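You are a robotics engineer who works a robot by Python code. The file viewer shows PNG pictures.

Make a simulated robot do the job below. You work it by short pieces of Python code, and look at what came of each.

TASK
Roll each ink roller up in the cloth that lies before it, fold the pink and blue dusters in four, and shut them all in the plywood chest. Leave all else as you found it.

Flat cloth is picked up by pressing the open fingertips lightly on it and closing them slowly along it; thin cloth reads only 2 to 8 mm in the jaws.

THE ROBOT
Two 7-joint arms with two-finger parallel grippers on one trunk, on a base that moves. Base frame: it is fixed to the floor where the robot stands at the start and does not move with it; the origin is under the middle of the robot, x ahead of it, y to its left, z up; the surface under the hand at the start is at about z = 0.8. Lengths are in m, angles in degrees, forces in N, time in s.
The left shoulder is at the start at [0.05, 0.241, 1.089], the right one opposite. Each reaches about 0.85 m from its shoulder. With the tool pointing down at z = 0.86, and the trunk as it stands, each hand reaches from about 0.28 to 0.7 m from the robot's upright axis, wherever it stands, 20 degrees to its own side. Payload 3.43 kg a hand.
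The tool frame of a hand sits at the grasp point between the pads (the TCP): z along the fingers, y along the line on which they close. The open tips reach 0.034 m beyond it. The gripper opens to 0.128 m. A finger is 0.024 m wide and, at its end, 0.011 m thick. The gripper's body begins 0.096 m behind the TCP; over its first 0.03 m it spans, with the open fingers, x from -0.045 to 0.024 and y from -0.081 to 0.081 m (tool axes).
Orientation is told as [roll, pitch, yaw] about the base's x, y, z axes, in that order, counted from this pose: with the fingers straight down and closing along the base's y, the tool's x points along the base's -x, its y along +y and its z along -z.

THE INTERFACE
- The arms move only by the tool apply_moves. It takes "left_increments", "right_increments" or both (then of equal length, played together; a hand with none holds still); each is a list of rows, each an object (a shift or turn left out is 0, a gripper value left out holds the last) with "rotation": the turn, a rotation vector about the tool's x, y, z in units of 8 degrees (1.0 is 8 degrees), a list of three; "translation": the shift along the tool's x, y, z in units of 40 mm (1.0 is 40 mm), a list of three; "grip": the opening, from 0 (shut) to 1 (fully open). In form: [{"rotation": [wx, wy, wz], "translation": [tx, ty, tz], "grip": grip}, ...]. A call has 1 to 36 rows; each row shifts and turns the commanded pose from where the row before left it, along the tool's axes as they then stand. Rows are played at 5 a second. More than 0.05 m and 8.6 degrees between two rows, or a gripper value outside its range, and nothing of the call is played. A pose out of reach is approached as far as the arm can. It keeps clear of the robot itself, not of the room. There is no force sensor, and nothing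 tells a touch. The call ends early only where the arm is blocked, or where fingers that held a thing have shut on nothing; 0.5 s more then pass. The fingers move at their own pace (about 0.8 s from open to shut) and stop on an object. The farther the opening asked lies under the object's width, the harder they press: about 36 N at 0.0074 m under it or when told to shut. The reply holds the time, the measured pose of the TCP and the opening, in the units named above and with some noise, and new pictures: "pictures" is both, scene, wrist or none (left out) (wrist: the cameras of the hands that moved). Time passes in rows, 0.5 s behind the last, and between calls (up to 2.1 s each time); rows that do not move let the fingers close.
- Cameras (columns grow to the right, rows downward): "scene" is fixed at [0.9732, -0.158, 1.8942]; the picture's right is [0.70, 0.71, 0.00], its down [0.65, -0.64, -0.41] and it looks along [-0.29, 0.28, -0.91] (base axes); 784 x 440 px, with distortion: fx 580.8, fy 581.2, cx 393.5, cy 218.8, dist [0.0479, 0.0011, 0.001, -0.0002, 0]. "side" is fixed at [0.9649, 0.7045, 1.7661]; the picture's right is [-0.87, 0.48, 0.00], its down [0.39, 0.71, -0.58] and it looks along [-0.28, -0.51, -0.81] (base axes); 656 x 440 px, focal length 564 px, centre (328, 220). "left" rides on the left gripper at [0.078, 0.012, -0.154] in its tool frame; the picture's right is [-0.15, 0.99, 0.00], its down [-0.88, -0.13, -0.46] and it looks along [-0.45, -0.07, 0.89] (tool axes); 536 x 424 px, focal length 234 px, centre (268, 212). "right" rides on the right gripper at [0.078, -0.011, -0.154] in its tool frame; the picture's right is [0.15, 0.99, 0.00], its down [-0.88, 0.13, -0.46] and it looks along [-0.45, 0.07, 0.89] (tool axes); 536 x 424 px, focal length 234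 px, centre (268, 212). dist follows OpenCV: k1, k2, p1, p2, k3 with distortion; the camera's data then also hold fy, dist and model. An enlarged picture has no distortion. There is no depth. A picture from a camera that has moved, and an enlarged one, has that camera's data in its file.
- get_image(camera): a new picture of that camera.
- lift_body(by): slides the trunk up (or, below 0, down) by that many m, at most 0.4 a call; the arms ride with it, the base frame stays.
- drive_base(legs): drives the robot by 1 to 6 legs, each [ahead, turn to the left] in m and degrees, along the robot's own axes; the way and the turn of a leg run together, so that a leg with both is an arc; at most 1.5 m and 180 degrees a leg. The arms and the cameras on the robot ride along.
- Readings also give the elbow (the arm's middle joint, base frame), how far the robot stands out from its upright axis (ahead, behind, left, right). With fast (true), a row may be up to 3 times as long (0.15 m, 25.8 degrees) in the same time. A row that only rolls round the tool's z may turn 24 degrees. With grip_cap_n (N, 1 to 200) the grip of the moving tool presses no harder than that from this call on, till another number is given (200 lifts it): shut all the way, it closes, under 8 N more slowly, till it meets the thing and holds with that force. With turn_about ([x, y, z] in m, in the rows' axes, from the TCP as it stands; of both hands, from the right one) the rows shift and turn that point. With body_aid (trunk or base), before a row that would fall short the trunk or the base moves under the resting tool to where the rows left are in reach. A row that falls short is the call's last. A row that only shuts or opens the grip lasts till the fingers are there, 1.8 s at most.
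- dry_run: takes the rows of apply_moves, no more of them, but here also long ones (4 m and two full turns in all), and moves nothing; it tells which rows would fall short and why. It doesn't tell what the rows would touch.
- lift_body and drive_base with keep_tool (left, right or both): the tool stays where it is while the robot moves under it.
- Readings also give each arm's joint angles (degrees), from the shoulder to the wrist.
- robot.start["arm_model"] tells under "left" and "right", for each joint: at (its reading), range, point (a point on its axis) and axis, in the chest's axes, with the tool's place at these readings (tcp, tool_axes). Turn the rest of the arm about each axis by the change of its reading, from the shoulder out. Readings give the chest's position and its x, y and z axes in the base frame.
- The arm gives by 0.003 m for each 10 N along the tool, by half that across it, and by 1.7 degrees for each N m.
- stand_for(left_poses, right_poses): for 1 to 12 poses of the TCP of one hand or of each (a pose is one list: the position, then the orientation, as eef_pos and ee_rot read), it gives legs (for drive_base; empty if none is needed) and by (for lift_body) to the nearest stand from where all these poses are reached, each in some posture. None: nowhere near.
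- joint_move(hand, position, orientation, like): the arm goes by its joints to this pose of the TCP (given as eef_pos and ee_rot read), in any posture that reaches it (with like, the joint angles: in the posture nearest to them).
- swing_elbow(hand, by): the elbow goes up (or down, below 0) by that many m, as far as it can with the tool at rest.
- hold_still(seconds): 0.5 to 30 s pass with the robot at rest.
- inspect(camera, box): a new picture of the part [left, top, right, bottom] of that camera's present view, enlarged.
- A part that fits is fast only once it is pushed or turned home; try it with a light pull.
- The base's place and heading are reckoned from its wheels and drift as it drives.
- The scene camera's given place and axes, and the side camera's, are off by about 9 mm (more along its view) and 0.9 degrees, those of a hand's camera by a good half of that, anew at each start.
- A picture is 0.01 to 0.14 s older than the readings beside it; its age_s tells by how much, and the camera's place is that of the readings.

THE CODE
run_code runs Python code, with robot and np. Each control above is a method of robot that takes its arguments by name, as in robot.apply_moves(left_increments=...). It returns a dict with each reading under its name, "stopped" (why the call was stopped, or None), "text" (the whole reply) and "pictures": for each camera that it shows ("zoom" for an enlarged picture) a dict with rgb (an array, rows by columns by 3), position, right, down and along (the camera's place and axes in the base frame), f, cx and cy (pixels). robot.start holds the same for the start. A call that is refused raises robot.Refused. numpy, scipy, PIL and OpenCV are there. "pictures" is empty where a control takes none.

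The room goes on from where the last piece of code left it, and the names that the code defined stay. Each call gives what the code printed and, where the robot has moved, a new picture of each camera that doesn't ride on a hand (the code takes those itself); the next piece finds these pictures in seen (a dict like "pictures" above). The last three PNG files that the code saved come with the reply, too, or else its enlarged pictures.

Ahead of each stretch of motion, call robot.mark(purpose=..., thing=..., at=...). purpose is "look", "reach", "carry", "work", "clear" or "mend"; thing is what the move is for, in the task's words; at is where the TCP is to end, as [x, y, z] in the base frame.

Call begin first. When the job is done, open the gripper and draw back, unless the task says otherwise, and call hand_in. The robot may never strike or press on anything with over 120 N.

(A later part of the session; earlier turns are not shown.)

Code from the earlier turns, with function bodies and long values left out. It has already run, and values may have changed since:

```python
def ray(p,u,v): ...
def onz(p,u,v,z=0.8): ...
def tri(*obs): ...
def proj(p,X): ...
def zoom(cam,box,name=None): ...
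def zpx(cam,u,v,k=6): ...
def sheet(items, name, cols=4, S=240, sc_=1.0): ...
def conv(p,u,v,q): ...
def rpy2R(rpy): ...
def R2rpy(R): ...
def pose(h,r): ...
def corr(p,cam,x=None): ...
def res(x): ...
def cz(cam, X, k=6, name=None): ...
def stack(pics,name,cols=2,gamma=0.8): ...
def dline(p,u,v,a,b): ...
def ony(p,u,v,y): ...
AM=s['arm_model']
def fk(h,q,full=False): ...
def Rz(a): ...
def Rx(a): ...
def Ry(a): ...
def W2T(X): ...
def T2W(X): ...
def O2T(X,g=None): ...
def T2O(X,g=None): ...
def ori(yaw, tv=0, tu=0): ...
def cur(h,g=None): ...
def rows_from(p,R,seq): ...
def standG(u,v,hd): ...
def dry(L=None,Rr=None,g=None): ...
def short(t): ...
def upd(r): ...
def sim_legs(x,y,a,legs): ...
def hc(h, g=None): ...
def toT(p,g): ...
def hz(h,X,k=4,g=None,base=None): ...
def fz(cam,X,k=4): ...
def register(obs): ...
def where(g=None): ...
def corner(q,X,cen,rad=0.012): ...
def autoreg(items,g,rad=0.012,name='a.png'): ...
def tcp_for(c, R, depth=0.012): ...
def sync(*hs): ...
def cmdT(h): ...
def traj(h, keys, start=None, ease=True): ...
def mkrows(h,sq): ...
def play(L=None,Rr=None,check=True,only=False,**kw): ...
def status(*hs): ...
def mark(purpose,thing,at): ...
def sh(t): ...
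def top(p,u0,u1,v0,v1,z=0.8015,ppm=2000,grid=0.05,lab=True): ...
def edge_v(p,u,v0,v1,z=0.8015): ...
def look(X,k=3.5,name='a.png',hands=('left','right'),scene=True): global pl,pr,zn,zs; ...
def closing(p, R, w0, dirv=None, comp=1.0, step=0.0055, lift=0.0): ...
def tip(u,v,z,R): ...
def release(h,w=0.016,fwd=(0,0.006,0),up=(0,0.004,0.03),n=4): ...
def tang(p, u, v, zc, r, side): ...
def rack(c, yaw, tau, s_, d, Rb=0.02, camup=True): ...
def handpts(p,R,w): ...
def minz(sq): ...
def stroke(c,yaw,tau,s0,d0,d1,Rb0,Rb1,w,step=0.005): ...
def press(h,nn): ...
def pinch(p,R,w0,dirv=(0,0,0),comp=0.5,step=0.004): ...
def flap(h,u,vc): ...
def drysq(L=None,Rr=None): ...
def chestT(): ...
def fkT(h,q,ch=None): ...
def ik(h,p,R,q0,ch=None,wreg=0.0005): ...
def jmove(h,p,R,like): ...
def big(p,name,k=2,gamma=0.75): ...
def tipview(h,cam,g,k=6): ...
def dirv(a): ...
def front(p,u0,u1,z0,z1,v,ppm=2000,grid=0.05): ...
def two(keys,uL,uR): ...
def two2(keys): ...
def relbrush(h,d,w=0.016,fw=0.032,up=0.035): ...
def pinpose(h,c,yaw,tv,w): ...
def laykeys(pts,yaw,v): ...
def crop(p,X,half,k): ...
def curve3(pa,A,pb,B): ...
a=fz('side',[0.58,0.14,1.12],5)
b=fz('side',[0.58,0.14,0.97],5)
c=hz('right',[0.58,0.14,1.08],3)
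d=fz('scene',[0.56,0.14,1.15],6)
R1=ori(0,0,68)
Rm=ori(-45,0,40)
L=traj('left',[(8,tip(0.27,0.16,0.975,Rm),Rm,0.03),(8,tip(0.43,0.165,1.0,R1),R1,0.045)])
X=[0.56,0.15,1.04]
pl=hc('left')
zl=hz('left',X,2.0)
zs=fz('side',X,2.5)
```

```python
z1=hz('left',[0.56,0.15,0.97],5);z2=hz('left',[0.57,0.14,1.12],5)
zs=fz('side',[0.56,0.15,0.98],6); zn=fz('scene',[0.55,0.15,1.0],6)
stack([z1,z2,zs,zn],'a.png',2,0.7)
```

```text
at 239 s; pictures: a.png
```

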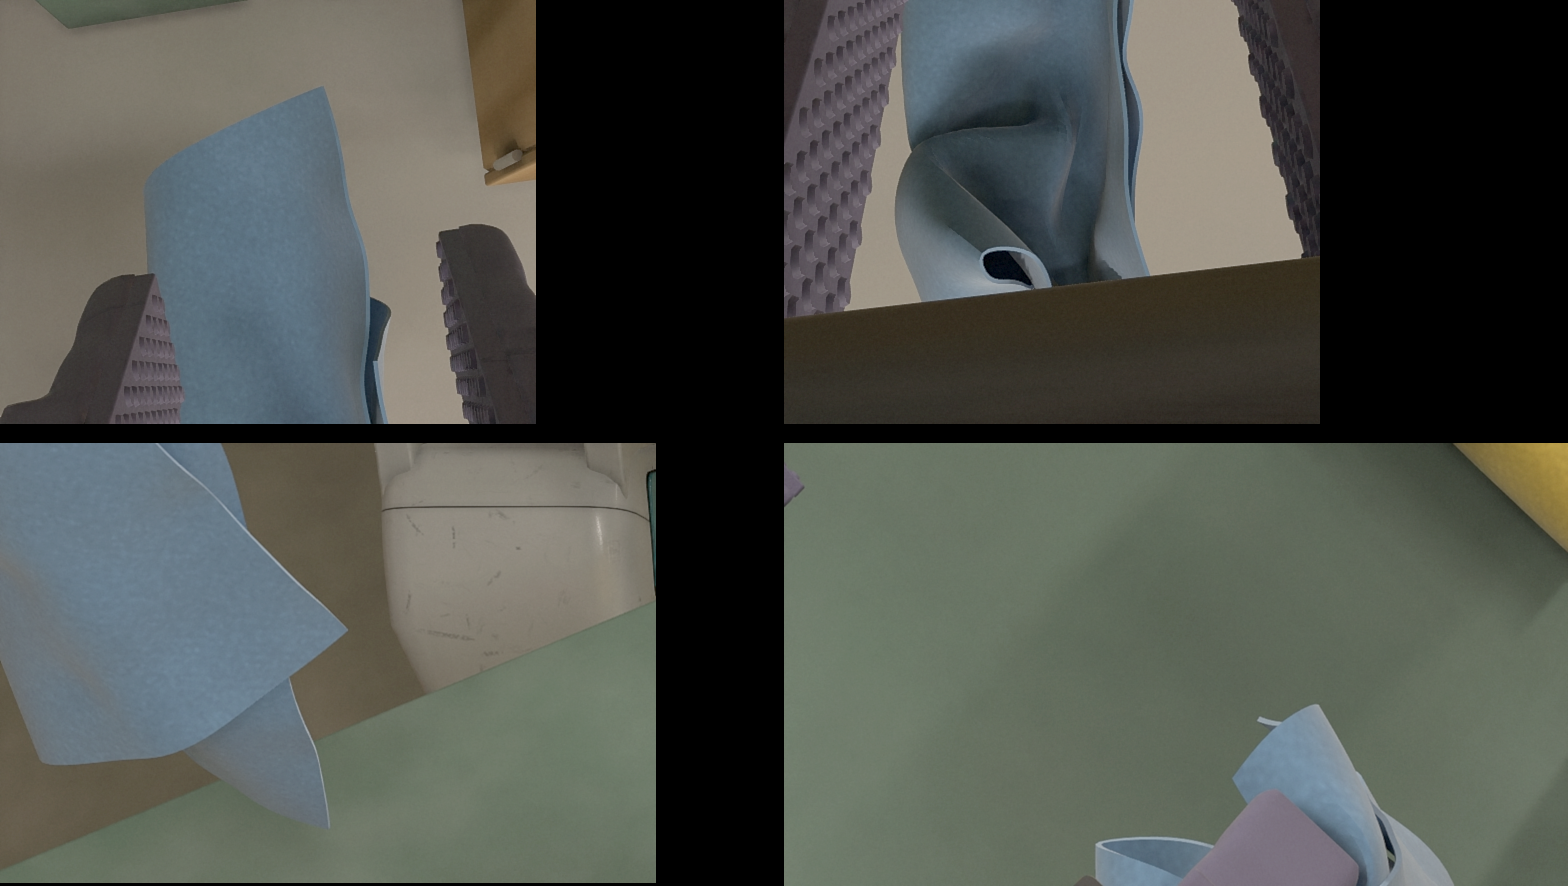

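```python
print('B',tri((zs,347,630-443),(z1,376,362)))
print('B3',tri((zs,347,630-443),(z1,376,362),(zn,1258-784,719-443)))
print('C',tri((zs,329,828-443),(z1,324,87)))
eC_s=[(329,828),(325,790),(318,750),(304,715),(290,678),(270,610),(245,525),(235,480),(221,445)]
eC_l=[(324,87),(336,135),(350,200),(365,255),(368,300),(367,360),(371,423)]
eCB_s=[(329,828),(280,810),(240,788),(187,750)]
eCB_l=[(324,87),(250,117),(180,150),(155,168),(146,187)]
eB_s=[(347,630),(290,572),(245,525),(200,480),(157,445)]
eB_l=[(376,362),(380,395),(384,423)]
def epi(pa,pts,pb,pts2):
    Q=np.array(pts2,float); t=np.linspace(0,len(Q)-1,400); Q=np.stack([np.interp(t,range(len(Q)),Q[:,i]) for i in (0,1)],1)
    for x,y in pts:
        rs=[tri((pa,x,y),(pb,*q)) for q in Q[::2]]
        k=int(np.argmin([r[1][0] for r in rs])); print((x,y),rs[k][0].round(4),round(rs[k][1][0],4),Q[::2][k].round())
sh_=lambda P:[(x,y-443) for x,y in P]
epi(zs,sh_(eC_s),z1,eC_l);print();epi(zs,sh_(eCB_s),z1,eCB_l);print();epi(zs,sh_(eB_s[:3]),z1,eB_l)
```

```text
B (array([0.5527, 0.1749, 1.0158]), [0.00044662081518706434, 0.000446620815187005])
B3 (array([0.5526, 0.1751, 1.0158]), [0.00038846001517711844, 0.0005346871160170767, 0.0002171918130774711])
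C (array([0.5809, 0.1706, 0.9353]), [0.0003275207552981175, 0.00032752075529793594])
(329, 385) [0.5809 0.1706 0.9353] 0.0003 [324.  87.]
(325, 347) [0.5772 0.1722 0.953 ] 0.0 [338. 144.]
(318, 307) [0.5742 0.1737 0.9719] 0.0001 [352. 207.]
(304, 272) [0.5738 0.1753 0.9896] 0.0 [366. 268.]
(290, 235) [0.573  0.1739 1.0047] 0.0001 [368. 320.]
(270, 167) [0.5701 0.171  1.0299] 0.0001 [370. 407.]
(245, 82) [0.5672 0.1635 1.042 ] 0.0109 [371. 422.]
(235, 37) [0.5649 0.1593 1.0467] 0.0173 [371. 422.]
(221, 2) [0.5647 0.156  1.0507] 0.0225 [371. 422.]

(329, 385) [0.5809 0.1706 0.9353] 0.0003 [324.  87.]
(280, 367) [0.5916 0.1574 0.9366] 0.0 [284. 103.]
(240, 345) [0.5995 0.1441 0.9384] 0.0 [244. 120.]
(187, 307) [0.6088 0.1246 0.9424] 0.0001 [189. 146.]

(347, 187) [0.5527 0.1749 1.0158] 0.0004 [376. 362.]
(290, 129) [0.561  0.172  1.0367] 0.0037 [384. 423.]
(245, 82) [0.5673 0.1665 1.0435] 0.0118 [384. 423.]
at 239 s; pictures: none, as the robot has not moved
```

```python
RR=Rz(40)@ori(180,40); pR=tip(0.58,0.14,1.225,RR)
RL=Rz(-11)@ori(0,0,96); Cp=np.array([0.561,0.164,0.99]); eL=RL[:,2]
tL=Cp-0.045*eL+0.012*(-RL[:,0])
L=traj('left',[(10,tip(*tL,RL),RL,0.03)])
Rr=traj('right',[(8,pR,RR,None)])
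print(minz(L),drysq(L,Rr))
mark('reach','blue duster',tip(*tL,RL))
r=play(L,Rr)
if r is not None:
    robot.hold_still(seconds=0.5)
    z1=hz('left',Cp,5);zs=fz('side',Cp,6);z0=hz('left',Cp,2);zn=fz('scene',Cp,6)
    stack([z1,z0,zs,zn],'a.png',2,0.7)
```

```text
[0.972 0.963 0.951 0.939 0.926 0.913 0.901 0.891 0.882 0.877] every row is in reach
left [0.4827 0.1787 0.994 ] err mm [ 0.1 -0.5  0.3] deg [-0.2  0.  -0.1] w 0.0302 elbow [-0.04  0.14  0.95] q [ 34  58 -46 116 155 -24 -89]
right [0.5944 0.1222 1.251 ] err mm [ 0.4 -1.  -0. ] deg [ 0.1 -0.  -0.1] w 0.0029 elbow [ 0.78 -0.2   1.23] q [120  30 -68  76 119 -91 -99]
at 242 s; pictures: scene, side, a.png
```

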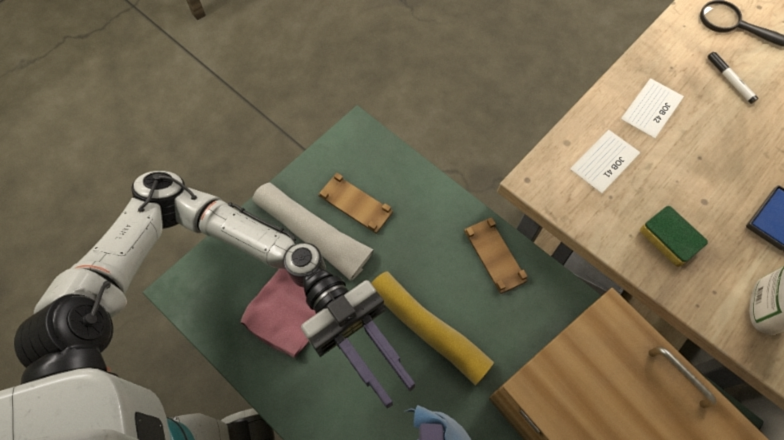

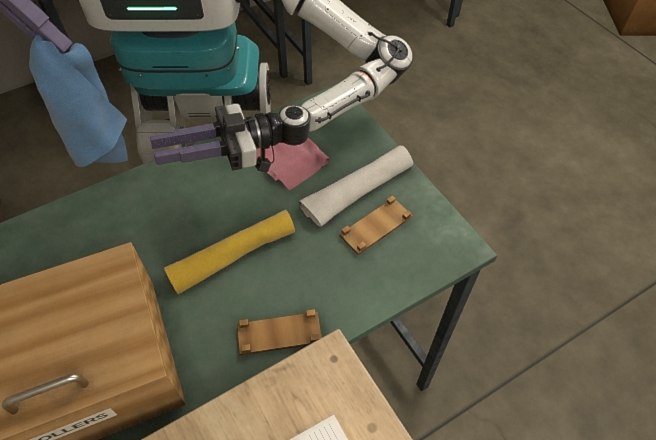

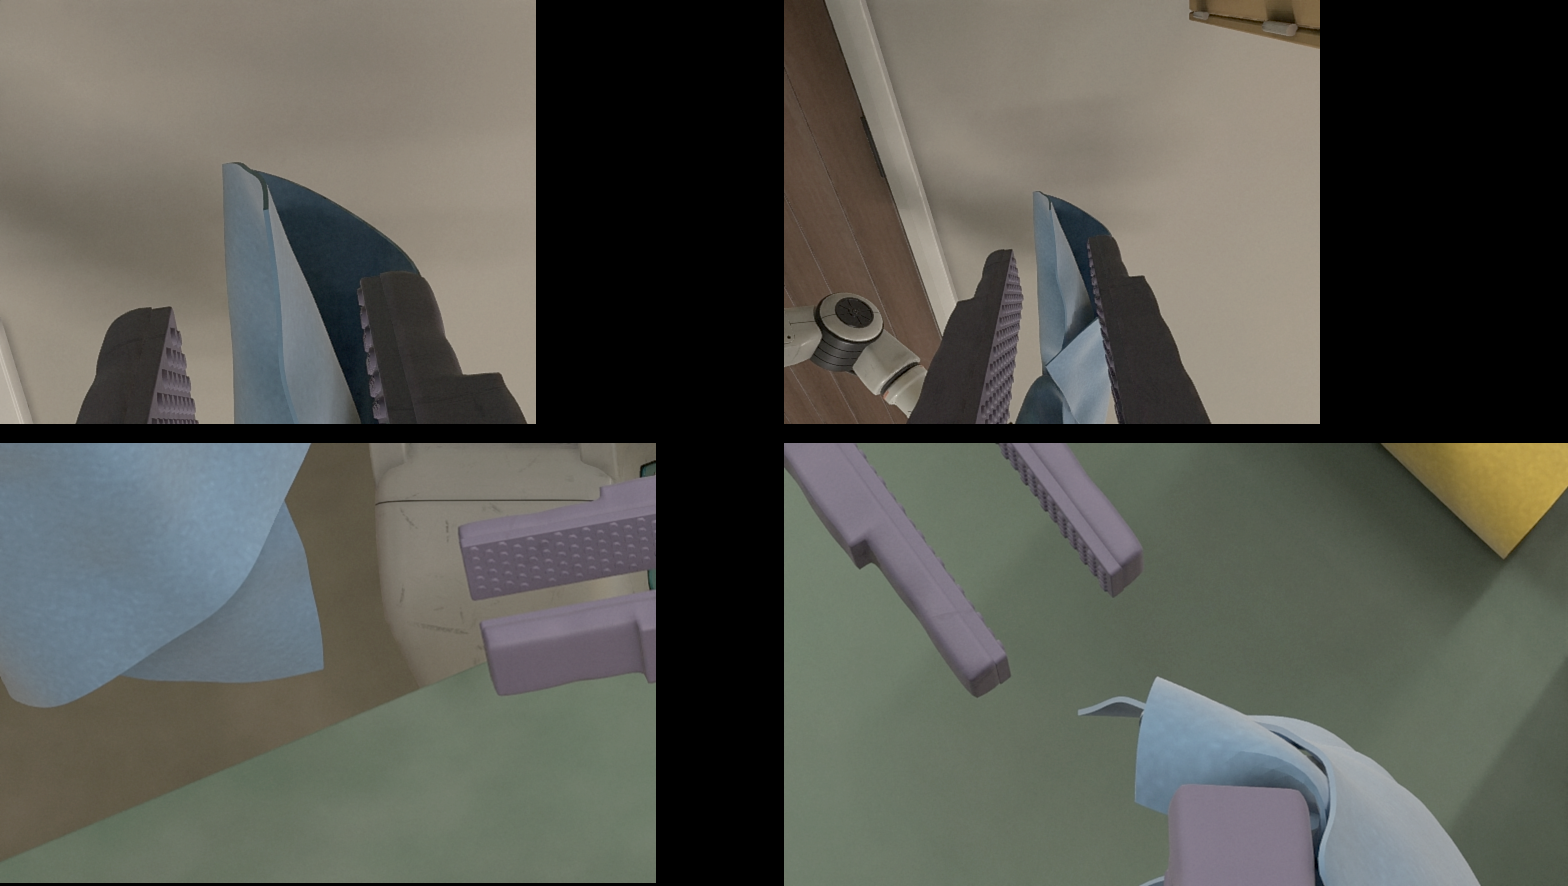

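```python
Cc,e_=tri((zs,323,669-443),(z1,266,209));print(Cc,e_)
print(curve3(zs,sh_([(300,675),(260,682),(200,681),(130,676)]),z1,[(266,209),(266,190),(262,177),(250,169),(238,163),(223,165)]))
print(curve3(zs,sh_([(318,620),(311,580),(303,545),(287,502)]),z1,[(266,209),(272,260),(280,320),(284,385),(297,423)]))
p,R=cur('left')[:2];print(R.T@(Cc-p))
```

```text
[0.5619 0.1634 0.9892] [0.0001535536183988738, 0.00015355361839878513]
[[0.5685 0.155  0.9819 0.    ]
 [0.58   0.1586 0.9891 0.    ]
 [0.5954 0.1542 0.9943 0.    ]
 [0.6127 0.1451 0.9978 0.    ]]
[[0.5576 0.1636 1.0088 0.    ]
 [0.5549 0.1629 1.0241 0.    ]
 [0.5539 0.1634 1.0369 0.0015]
 [0.5559 0.159  1.0438 0.0072]]
[0.0132 0.0002 0.0797]
at 242 s; pictures: none, as the robot has not moved
```

```python
p,R=cmdT('left')[:2]
pg=p+R@np.array([0.002,-0.001,0.077])
mark('reach','blue duster',pg)
L=traj('left',[(6,pg,R,0.022)])+[(pg,R,w) for w in (0.014,0.006,0,0,0)]
r=play(L,None)
z1=hz('left',Cp,4);zs=fz('side',Cp+[0,0,0.03],4)
stack([z1,zs],'a.png',2,0.7)
```

```text
left [0.5581 0.1622 0.9999] err mm [ 0.3 -1.4  0.2] deg [-0.2  0.  -0.2] w 0.0019 elbow [0.03 0.16 0.93] q [ 44  45 -54 112 137 -17 -73]
at 245 s; pictures: scene, side, a.png
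```

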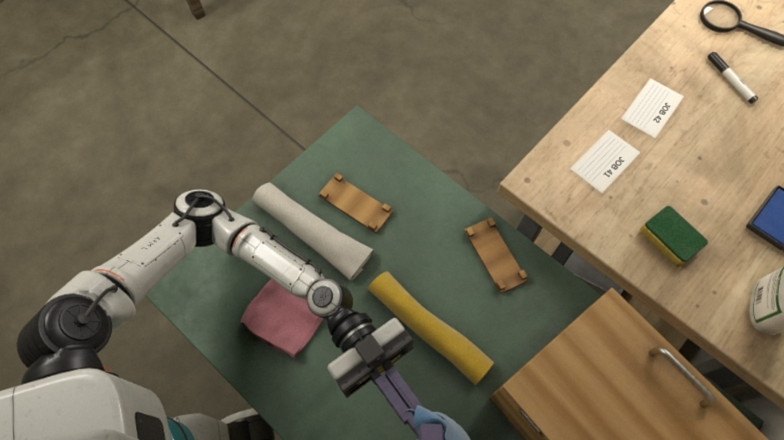

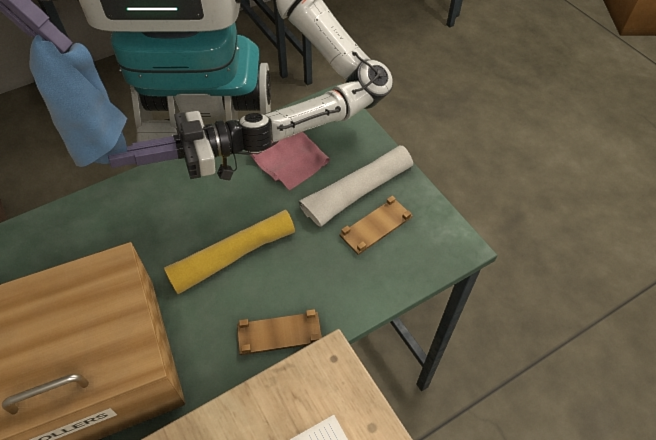

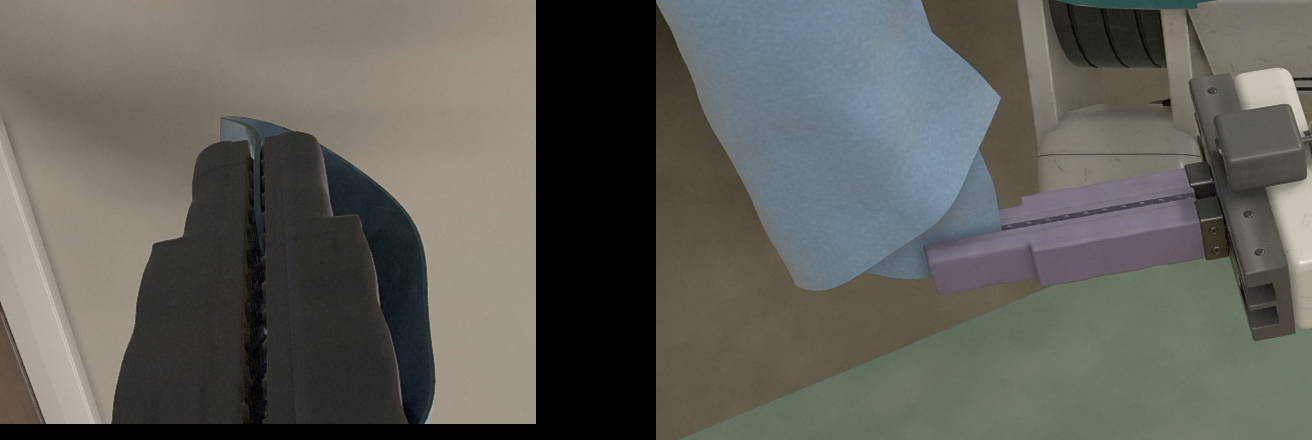

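```python
RL1=ori(0,0,20);RLm=Rz(-5)@ori(0,0,58);RR1=ori(180,12,-25);RRm=Rz(20)@ori(180,28,-8)
L=traj('left',[(7,tip(0.50,0.15,1.06,RLm),RLm,None),(7,tip(0.44,0.14,1.16,RL1),RL1,None)])
Rr=traj('right',[(7,tip(0.615,0.14,1.21,RRm),RRm,None),(7,tip(0.635,0.135,1.15,RR1),RR1,None)])
tp=lambda q:q[0]+q[1][:,2]*0.034
print([round(float(np.linalg.norm(tp(a)-tp(b))),3) for a,b in zip(L,Rr)])
mark('carry','blue duster',tip(0.44,0.14,1.16,RL1))
r=play(L,Rr)
if r is not None:
    robot.hold_still(seconds=0.5)
    X=[0.54,0.14,1.06]
    stack([fz('side',X,2.3),fz('side',[0.62,0.135,1.14],5),hz('left',[0.55,0.14,1.1],1.8),hz('right',[0.55,0.14,1.08],1.8)],'a.png',2,0.7)
```

```text
[0.217, 0.21, 0.203, 0.197, 0.193, 0.191, 0.189, 0.185, 0.179, 0.176, 0.177, 0.182, 0.19, 0.195]
left [0.4285 0.1393 1.1921] err mm [ 0.1 -0.7  0.2] deg [ 0.1 -0.  -0.4] w 0.0019 elbow [0.07 0.14 1.29] q [141  35 -96  92 132 -91   3]
right [0.6491 0.1266 1.1793] err mm [ 0.1 -1.3 -0.8] deg [ 0.2 -0.1  0.1] w 0.0029 elbow [ 0.77 -0.17  1.23] q [ 117   26  -78   60  124 -104  -68]
at 249 s; pictures: scene, side, a.png
```

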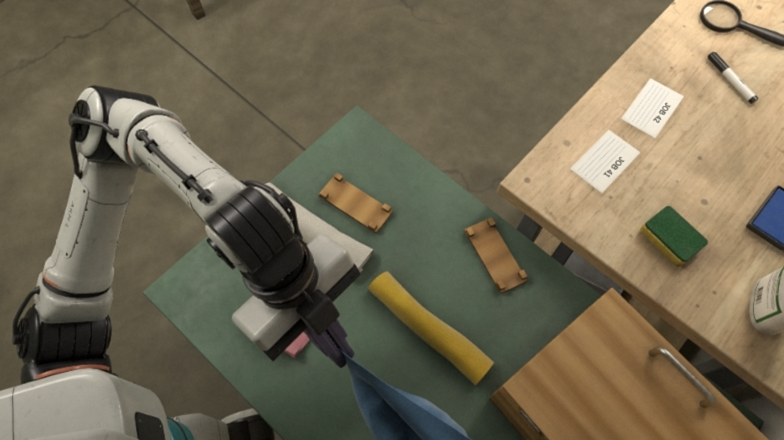

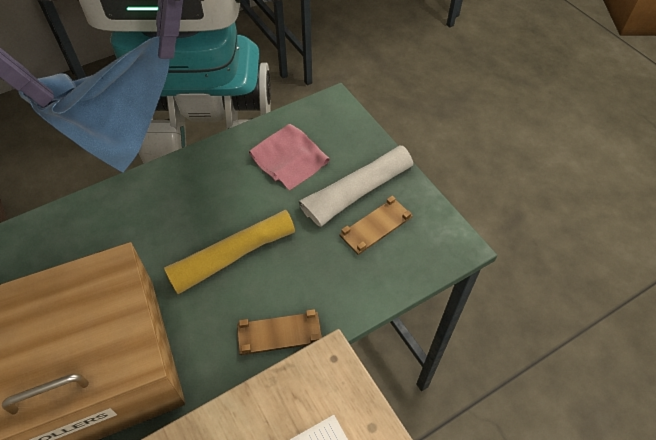

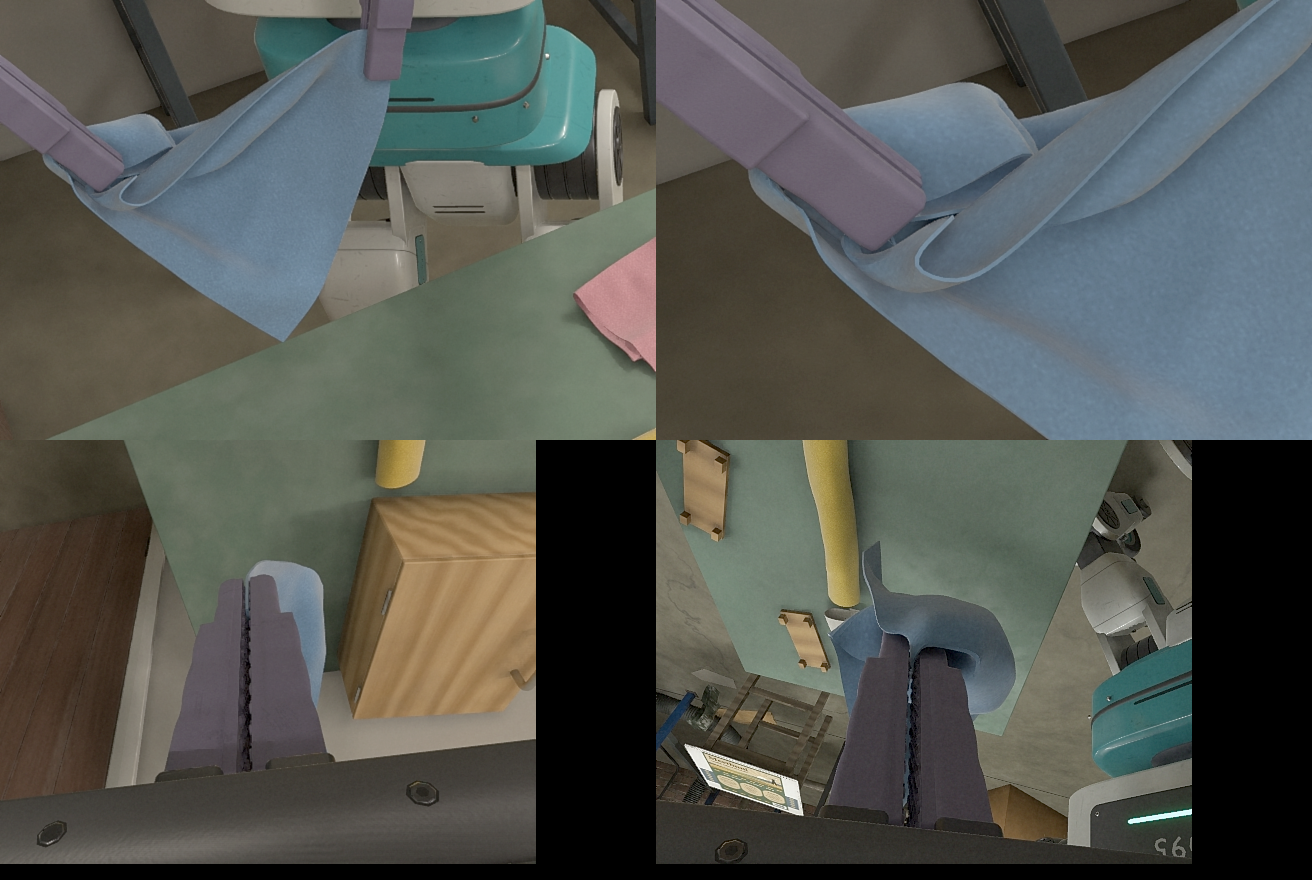

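```python
RR2=Rz(-35)@ori(180,0,-65);RRm=Rz(-15)@ori(180,8,-40)
p,R=cmdT('right')[:2]
Rr=[(p,R,0.02),(p,R,0.035)]+traj('right',[(3,p-R[:,2]*0.025+[0.01,0,0],R,0.04),(6,tip(0.66,0.09,1.10,RRm),RRm,0.035),(7,tip(0.575,0.055,0.99,RR2),RR2,0.03)],start=(p,R,0.035))
print(minz(Rr),drysq(None,Rr))
```

```text
[1.141 1.14  1.146 1.156 1.161 1.158 1.149 1.135 1.12  1.104 1.089 1.074 1.055 1.035 1.017 1.    0.987 0.979] every row is in reach
at 249 s; pictures: scene, side
```

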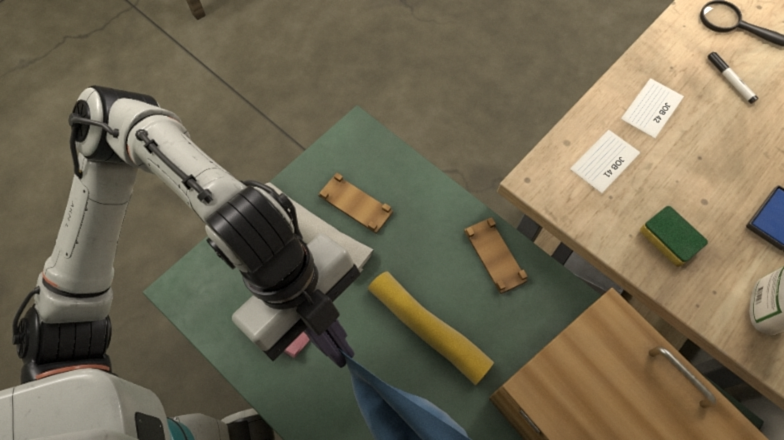

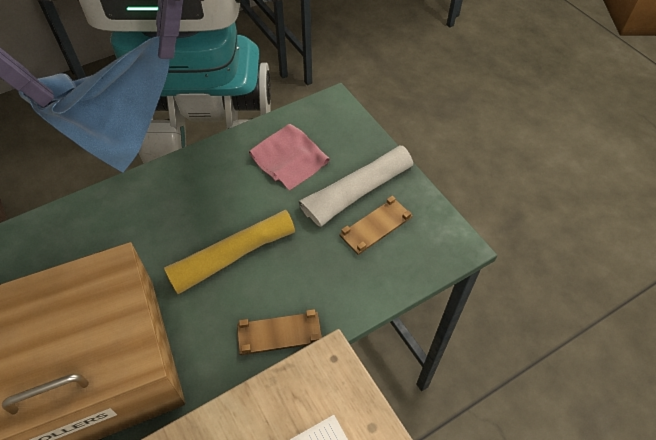

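```python
mark('reach','blue duster',tip(0.575,0.055,0.99,RR2))
r=play(None,Rr)
robot.hold_still(seconds=0.5)
status('left')
X=[0.45,0.14,1.0]
zs=fz('side',X,2.3);zr=hz('right',X,1.6);zl=hz('left',[0.45,0.14,1.05],2.5);zn=fz('scene',X,4)
stack([zs,zr,zl,zn],'a.png',2,0.7)
```

```text
right [0.6003 0.0355 1.0042] err mm [ 0.1 -1.9 -0.2] deg [ 0.1 -0.2  0. ] w 0.0307 elbow [ 0.85 -0.38  1.08] q [ 81  71 -77 120 138 -47 -55]
left [0.4288 0.1391 1.192 ] err mm [ 0.4 -0.9  0.1] deg [ 0.1 -0.1 -0.4] w 0.0019 elbow [0.07 0.14 1.29] q [141  35 -96  92 132 -91   3]
at 257 s; pictures: scene, side, a.png
```

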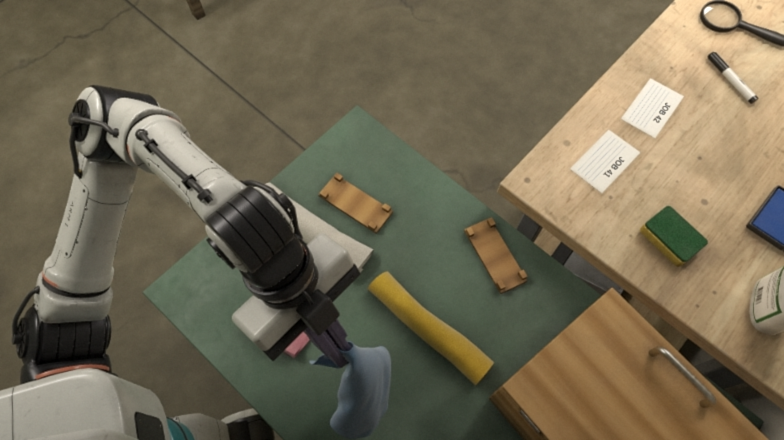

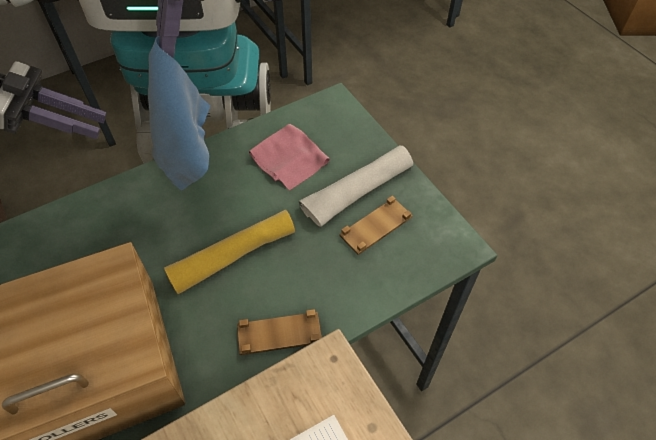

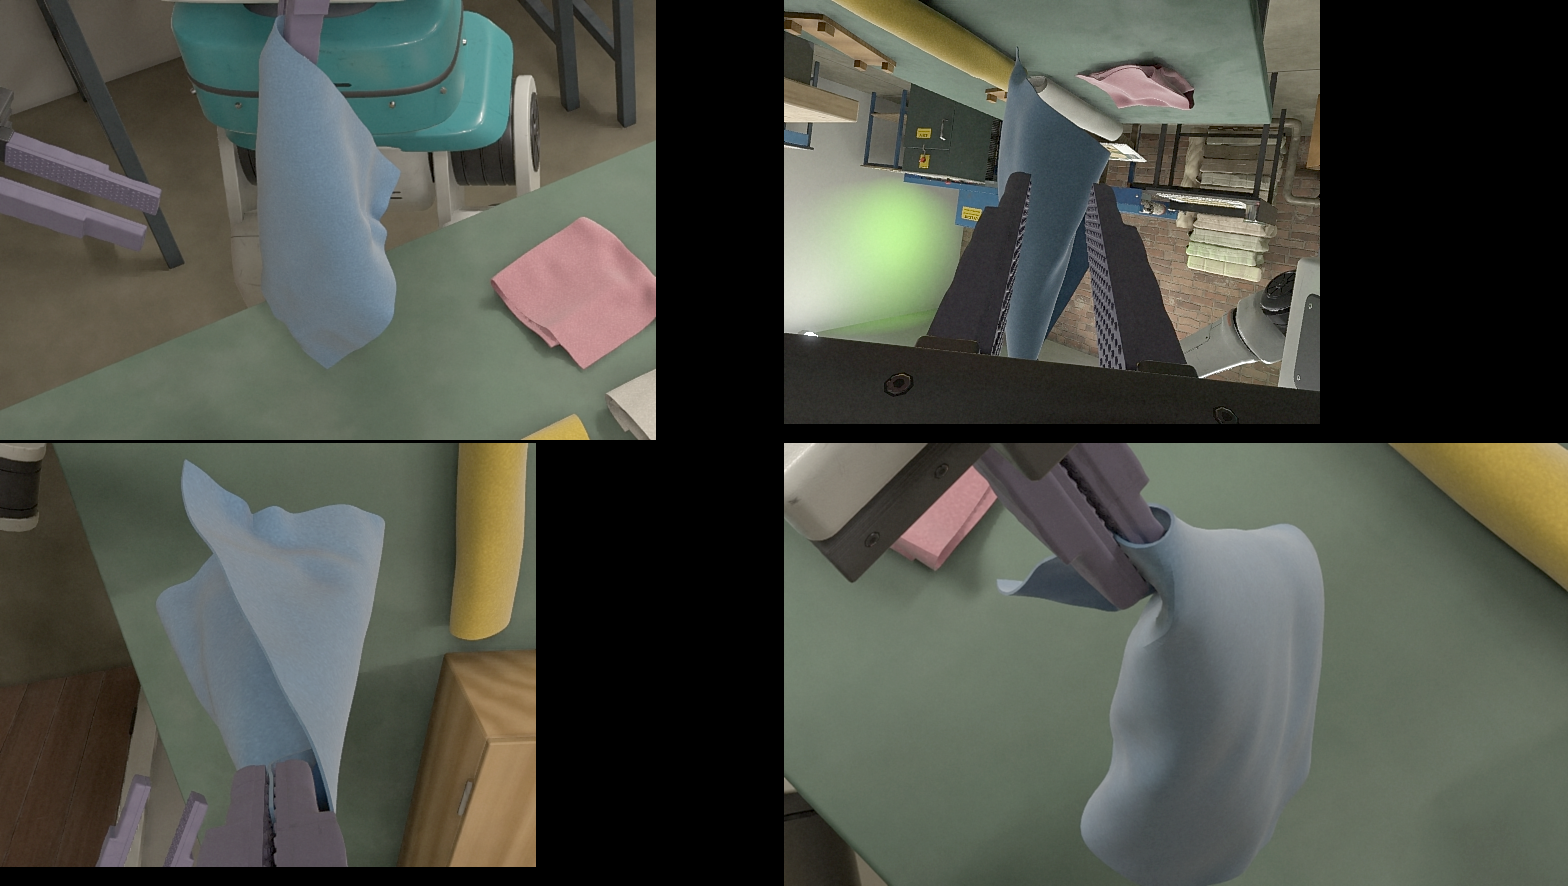

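```python
X=[0.42,0.10,0.96]
zs=fz('side',X,5);zr=hz('right',X,3.2);zl=hz('left',X,4.5);zn=fz('scene',X,5)
stack([zs,zr,zl,zn],'a.png',2,0.65)
```

```text
at 257 s; pictures: a.png
```

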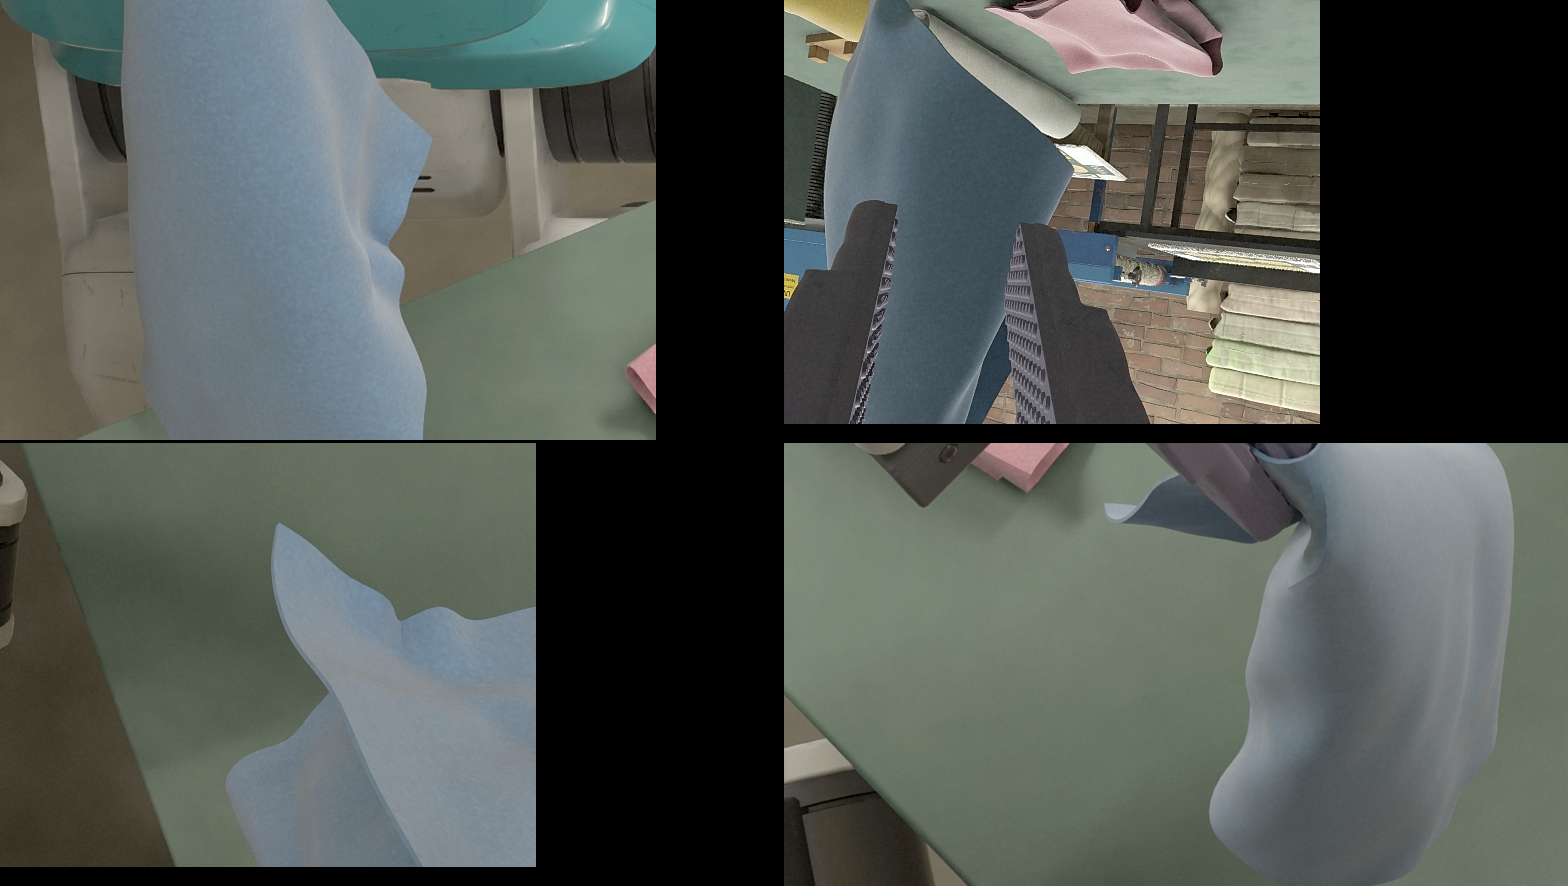

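```python
Dc,e_=tri((zs,431,140),(zl,279,80),(zn,320,61));print(Dc,e_)
print(curve3(zs,[(415,120),(395,98),(378,78)],zl,sh_([(279,523),(273,560),(276,595),(295,640),(330,692),(370,770),(420,864)])))
print(curve3(zn,[(340,80),(380,84),(430,95),(470,100)],zl,sh_([(279,523),(273,560),(276,595),(295,640),(330,692),(370,770),(420,864)])))
print(curve3(zs,[(420,170),(410,198),(402,225),(388,245)],zl,sh_([(279,523),(310,546),(345,573),(385,594),(400,620)])))
print(np.array(AM['left']['range']).T,np.array(AM['right']['range']).T)
```

```text
[0.3773 0.117  0.9959] [0.0005806048303892477, 0.0010387432745675102, 0.0007732260564263091]
[[0.3809 0.1149 1.0057 0.    ]
 [0.3864 0.1143 1.0192 0.    ]
 [0.392  0.118  1.0348 0.0001]]
[[0.3912 0.1159 1.0244 0.    ]
 [0.4029 0.1225 1.0354 0.0001]
 [0.4177 0.1293 1.0462 0.0001]
 [0.4292 0.1351 1.0579 0.0001]]
[[0.3848 0.1193 0.9848 0.    ]
 [0.3928 0.1255 0.979  0.    ]
 [0.4    0.1314 0.9731 0.    ]
 [0.4096 0.141  0.9755 0.    ]]
[[ -66.  -23. -147.    2. -164. -115. -172.]
 [ 170.  147.  147.  144.  164.  115.  172.]] [[ -66.  -23. -147.    2. -164. -115. -172.]
 [ 170.  147.  147.  144.  164.  115.  172.]]
at 257 s; pictures: none, as the robot has not moved
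```

```python
RL2=ori(-100,45,0)
L=traj('left',[(17,tip(0.44,0.17,1.17,RL2),RL2,None)])
print(drysq(L,None))
mark('carry','blue duster',tip(0.44,0.17,1.17,RL2))
r=play(L,None)
if r is not None:
    robot.hold_still(seconds=0.5)
    X=[0.45,0.15,1.0]
    zs=fz('side',X,2.3);zr=hz('right',X,1.6);zl=hz('left',[0.45,0.15,1.05],2.2);zn=fz('scene',X,4)
    stack([zs,zr,zl,zn],'a.png',2,0.7)
```

```text
every row is in reach
Traceback (most recent call last):
  File "code108", line 5, in <module>
    r=play(L,None)
  File "code22", line 37, in play
    assert mt<0.0499*k and mr<8.55*k,(h,mt,mr)
           ^^^^^^^^^^^^^^^^^^^^^^^^^
AssertionError: ('left', np.float64(0.0010304995968263594), np.float64(8.991226948172935))
at 257 s; pictures: scene, side
```

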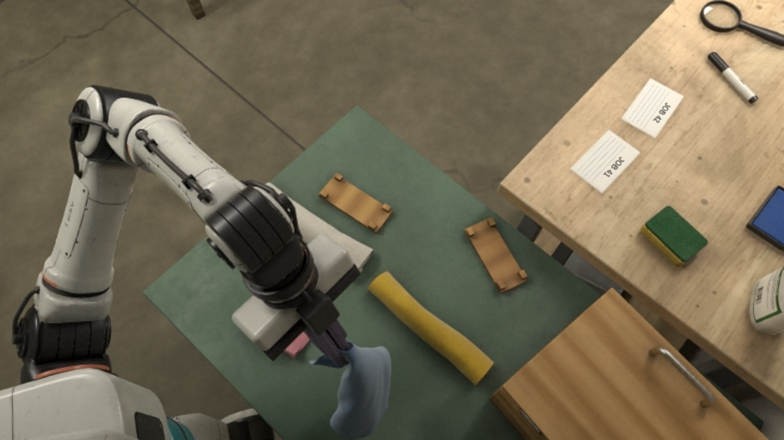

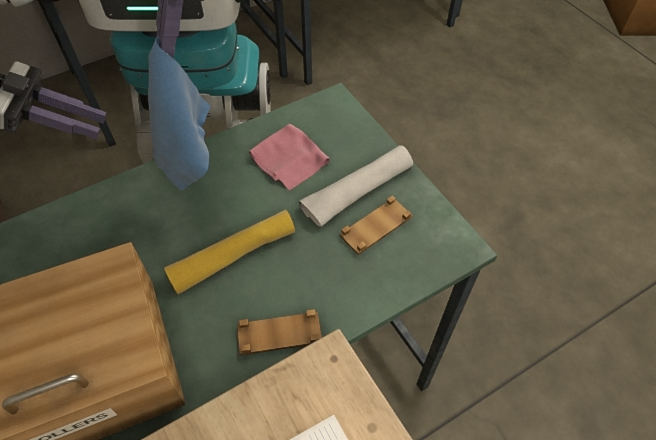

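```python
L=traj('left',[(19,tip(0.44,0.17,1.17,RL2),RL2,None)])
r=play(L,None)
if r is not None:
    robot.hold_still(seconds=0.5)
    X=[0.45,0.15,1.0]
    zs=fz('side',X,2.3);zr=hz('right',X,1.6);zl=hz('left',[0.45,0.15,1.05],2.2);zn=fz('scene',X,4)
    stack([zs,zr,zl,zn],'a.png',2,0.7)
```

```text
left [0.4403 0.1454 1.1938] err mm [ 0.3 -0.6 -0.2] deg [ 0.  -0.1 -0.1] w 0.0019 elbow [0.16 0.08 1.35] q [ 149   15  -98  101  105 -104  -84]
at 264 s; pictures: scene, side, a.png
```

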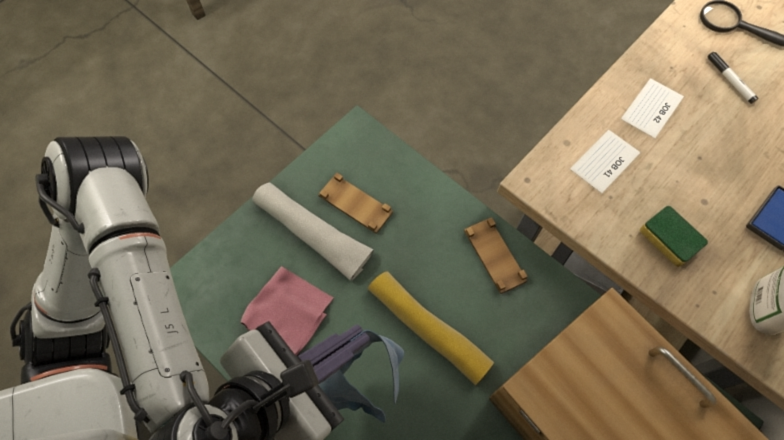

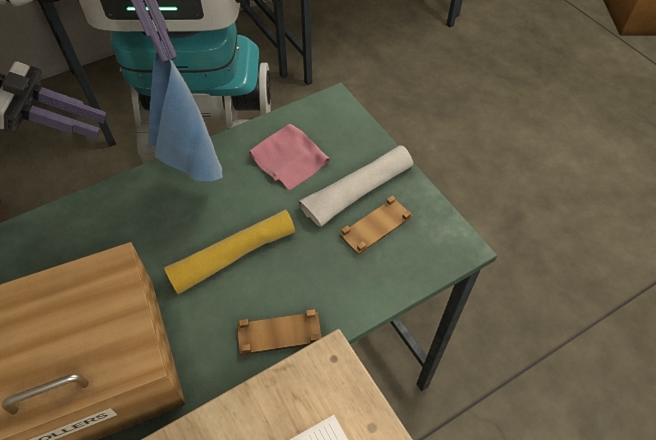

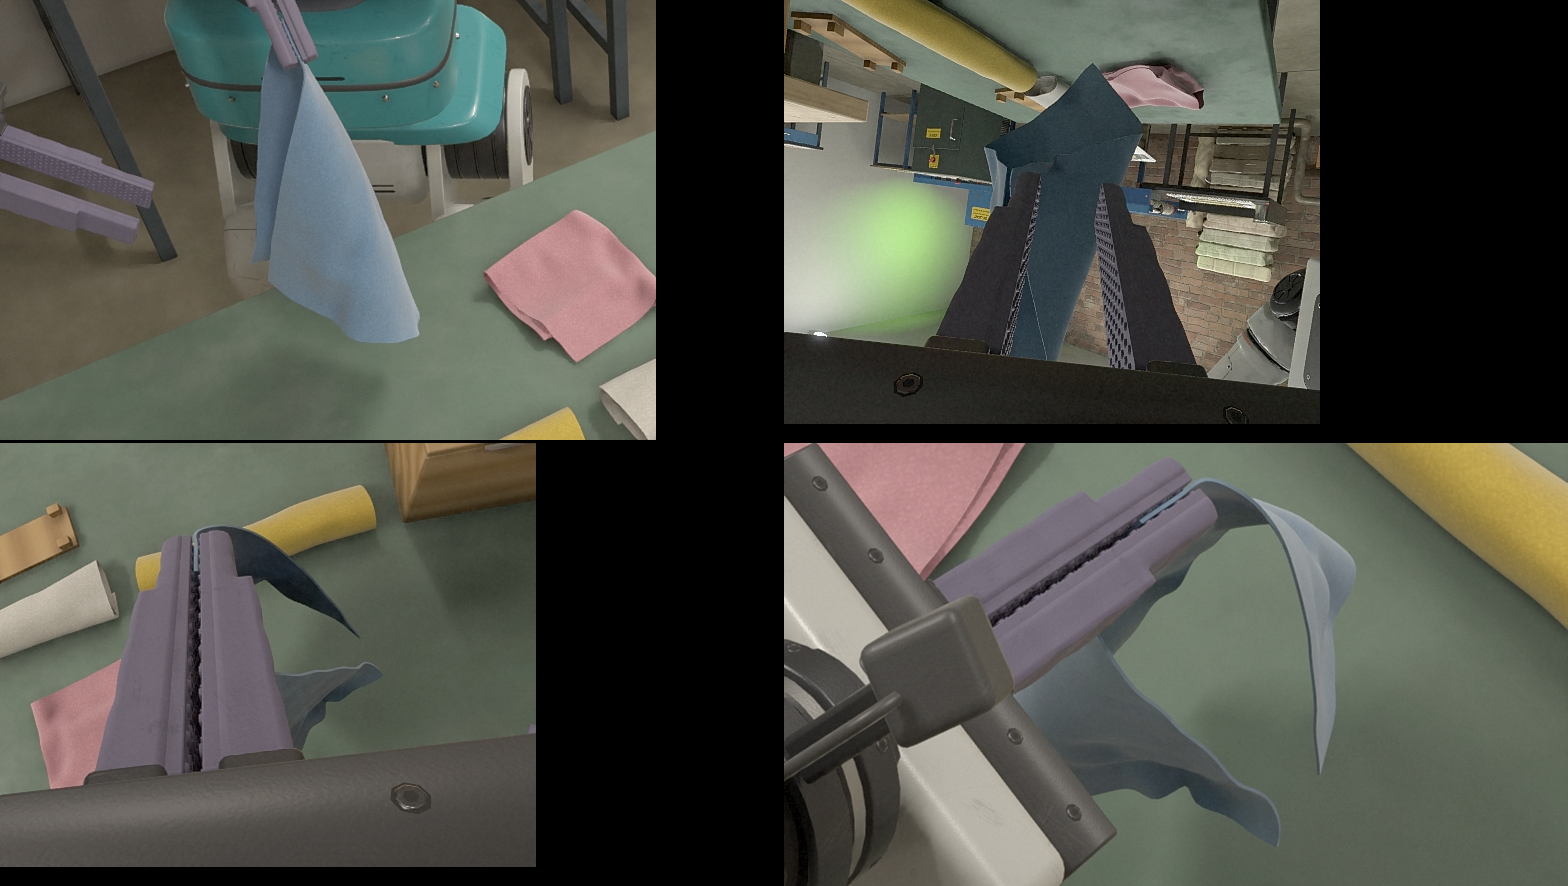

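```python
X=[0.48,0.15,0.98]
zs=fz('side',X,6);zr=hz('right',X,4);zl=hz('left',X,5);zn=fz('scene',X,6)
stack([zs,zr,zl,zn],'a.png',2,0.6)
```

```text
at 264 s; pictures: a.png
```

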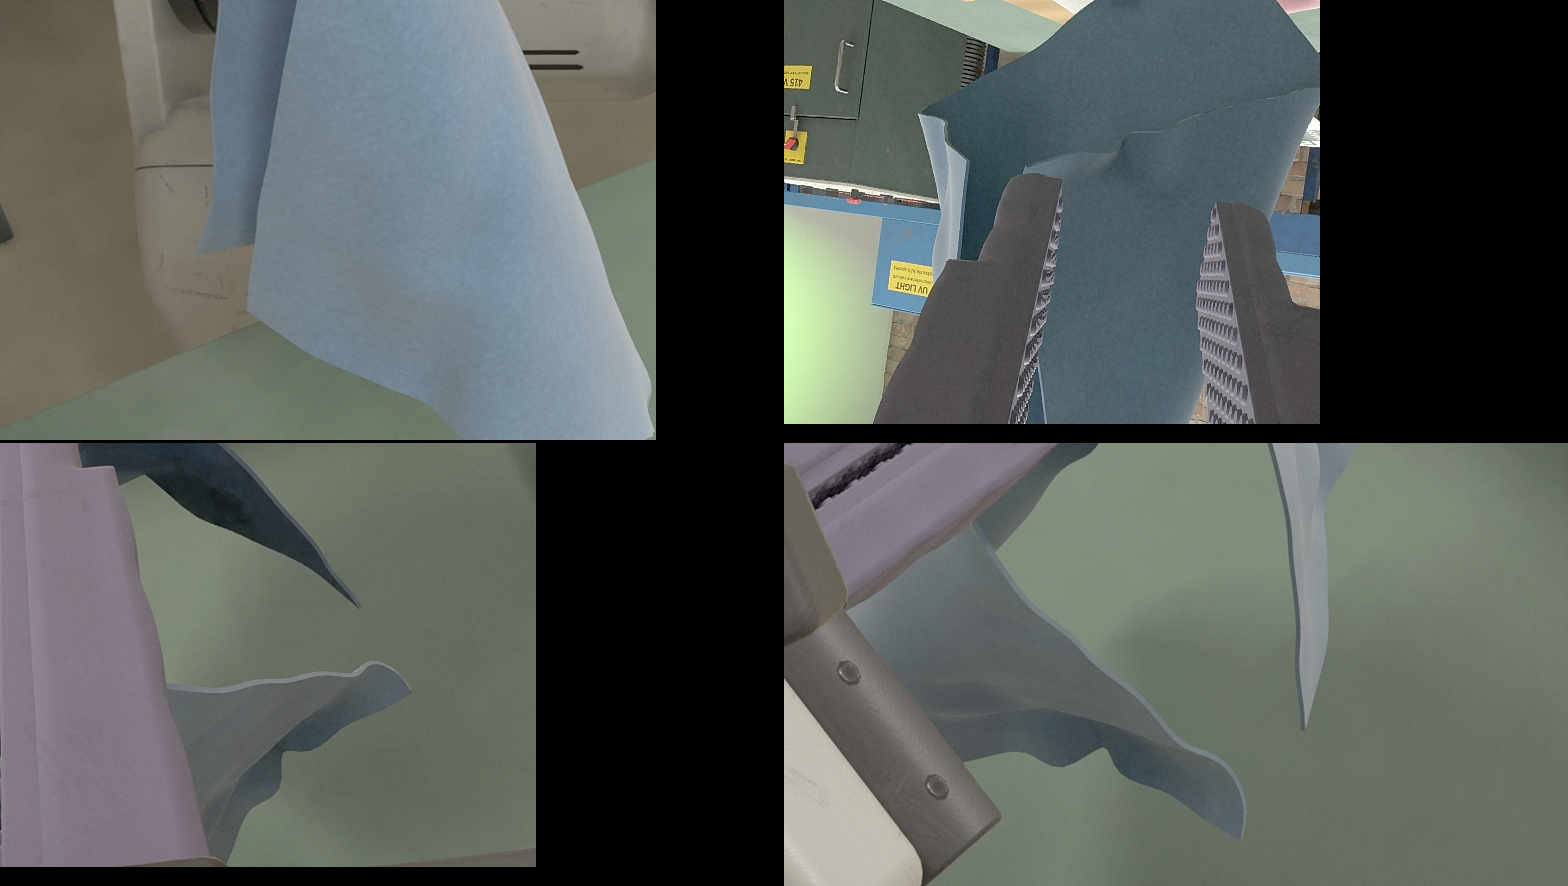

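```python
Dc,e_=tri((zs,197,254),(zl,411,691-443),(zn,1242-784,837-443),(zr,1026-784,166));print('D',Dc,e_)
Bc,e_=tri((zs,247,310),(zl,361,607-443),(zn,1305-784,730-443),(zr,967-784,160));print('B',Bc,e_)
o2=lambda P:[(x-784,y-443) for x,y in P]
print(curve3(zs,[(207,220),(213,170),(212,100),(217,40)],zn,o2([(1242,837),(1244,800),(1235,770),(1215,753),(1182,742),(1130,690),(1060,630),(1020,600),(975,525)])))
print(curve3(zr,[(1050-784,158),(1080-784,153),(1110-784,150),(1130-784,135),(1180-784,122),(1230-784,103)],zn,o2([(1242,837),(1200,815),(1165,792),(1125,778),(1103,748),(1063,767),(1020,752),(965,761)])))
```

```text
D [0.5193 0.1308 0.9693] [0.0006907798267729374, 0.0013587323546729718, 0.0007836574312108562, 0.0009763428089669384]
B [0.5137 0.1603 0.9684] [0.00046461948532978406, 0.001384041026630736, 0.0010707599752389676, 0.0008657432813299729]
[[0.5129 0.1381 0.9889 0.    ]
 [0.506  0.1389 1.0081 0.    ]
 [0.4986 0.1338 1.0298 0.    ]
 [0.4909 0.1322 1.0496 0.0001]]
[[0.5111 0.1295 0.9651 0.    ]
 [0.4988 0.1272 0.9613 0.0001]
 [0.4881 0.1231 0.9582 0.    ]
 [0.4766 0.1236 0.951  0.    ]
 [0.465  0.1113 0.9438 0.    ]
 [0.452  0.1    0.934  0.0001]]
at 264 s; pictures: none, as the robot has not moved
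```

```python
ax0=np.array([0.44,0.17,0]);Q=Rz(-25)
zt=np.array([-0.92,-0.2,-0.35]);zt/=np.linalg.norm(zt);xt=-np.array([-0.33,0.08,0.94]);xt-=zt*(xt@zt);xt/=np.linalg.norm(xt)
RG=Q@np.c_[xt,np.cross(zt,xt),zt];Dp=ax0+Q@(Dc-ax0);print(Dp,RG)
RL3=Q@RL2
tR=Dp-0.04*RG[:,2]-0.011*RG[:,0]
L=traj('left',[(6,tip(0.44,0.17,1.17,RL3),RL3,None)]);Rr=traj('right',[(9,tip(*tR,RG),RG,0.022)])
print(minz(Rr),drysq(L,Rr))
mark('reach','blue duster',tip(*tR,RG))
r=play(L,Rr)
if r is not None:
    robot.hold_still(seconds=0.5)
    zs=fz('side',Dp,6);zr=hz('right',Dp,4);zl=hz('left',Dp,5);zn=fz('scene',Dp,6)
    stack([zs,zr,zl,zn],'a.png',2,0.6)
```

```text
[0.4953 0.1009 0.9693] [[ 0.3034 -0.2685 -0.9143]
 [-0.2208 -0.9532  0.2066]
 [-0.9269  0.1392 -0.3485]]
[0.978 0.977 0.975 0.973 0.971 0.968 0.966 0.964 0.963] every row is in reach
left [0.43   0.1479 1.194 ] err mm [ 0.2 -0.4 -0. ] deg [ 0.1 -0.  -0.1] w 0.0019 elbow [0.09 0.11 1.32] q [ 147   30  -92  114  100  -94 -103]
right [0.5596 0.0871 1.0046] err mm [-0.1 -1.  -0.7] deg [0.  0.  0.2] w 0.0235 elbow [ 0.84 -0.25  1.05] q [ 78  47 -74  96 147 -66 -63]
at 271 s; pictures: scene, side, a.png
```

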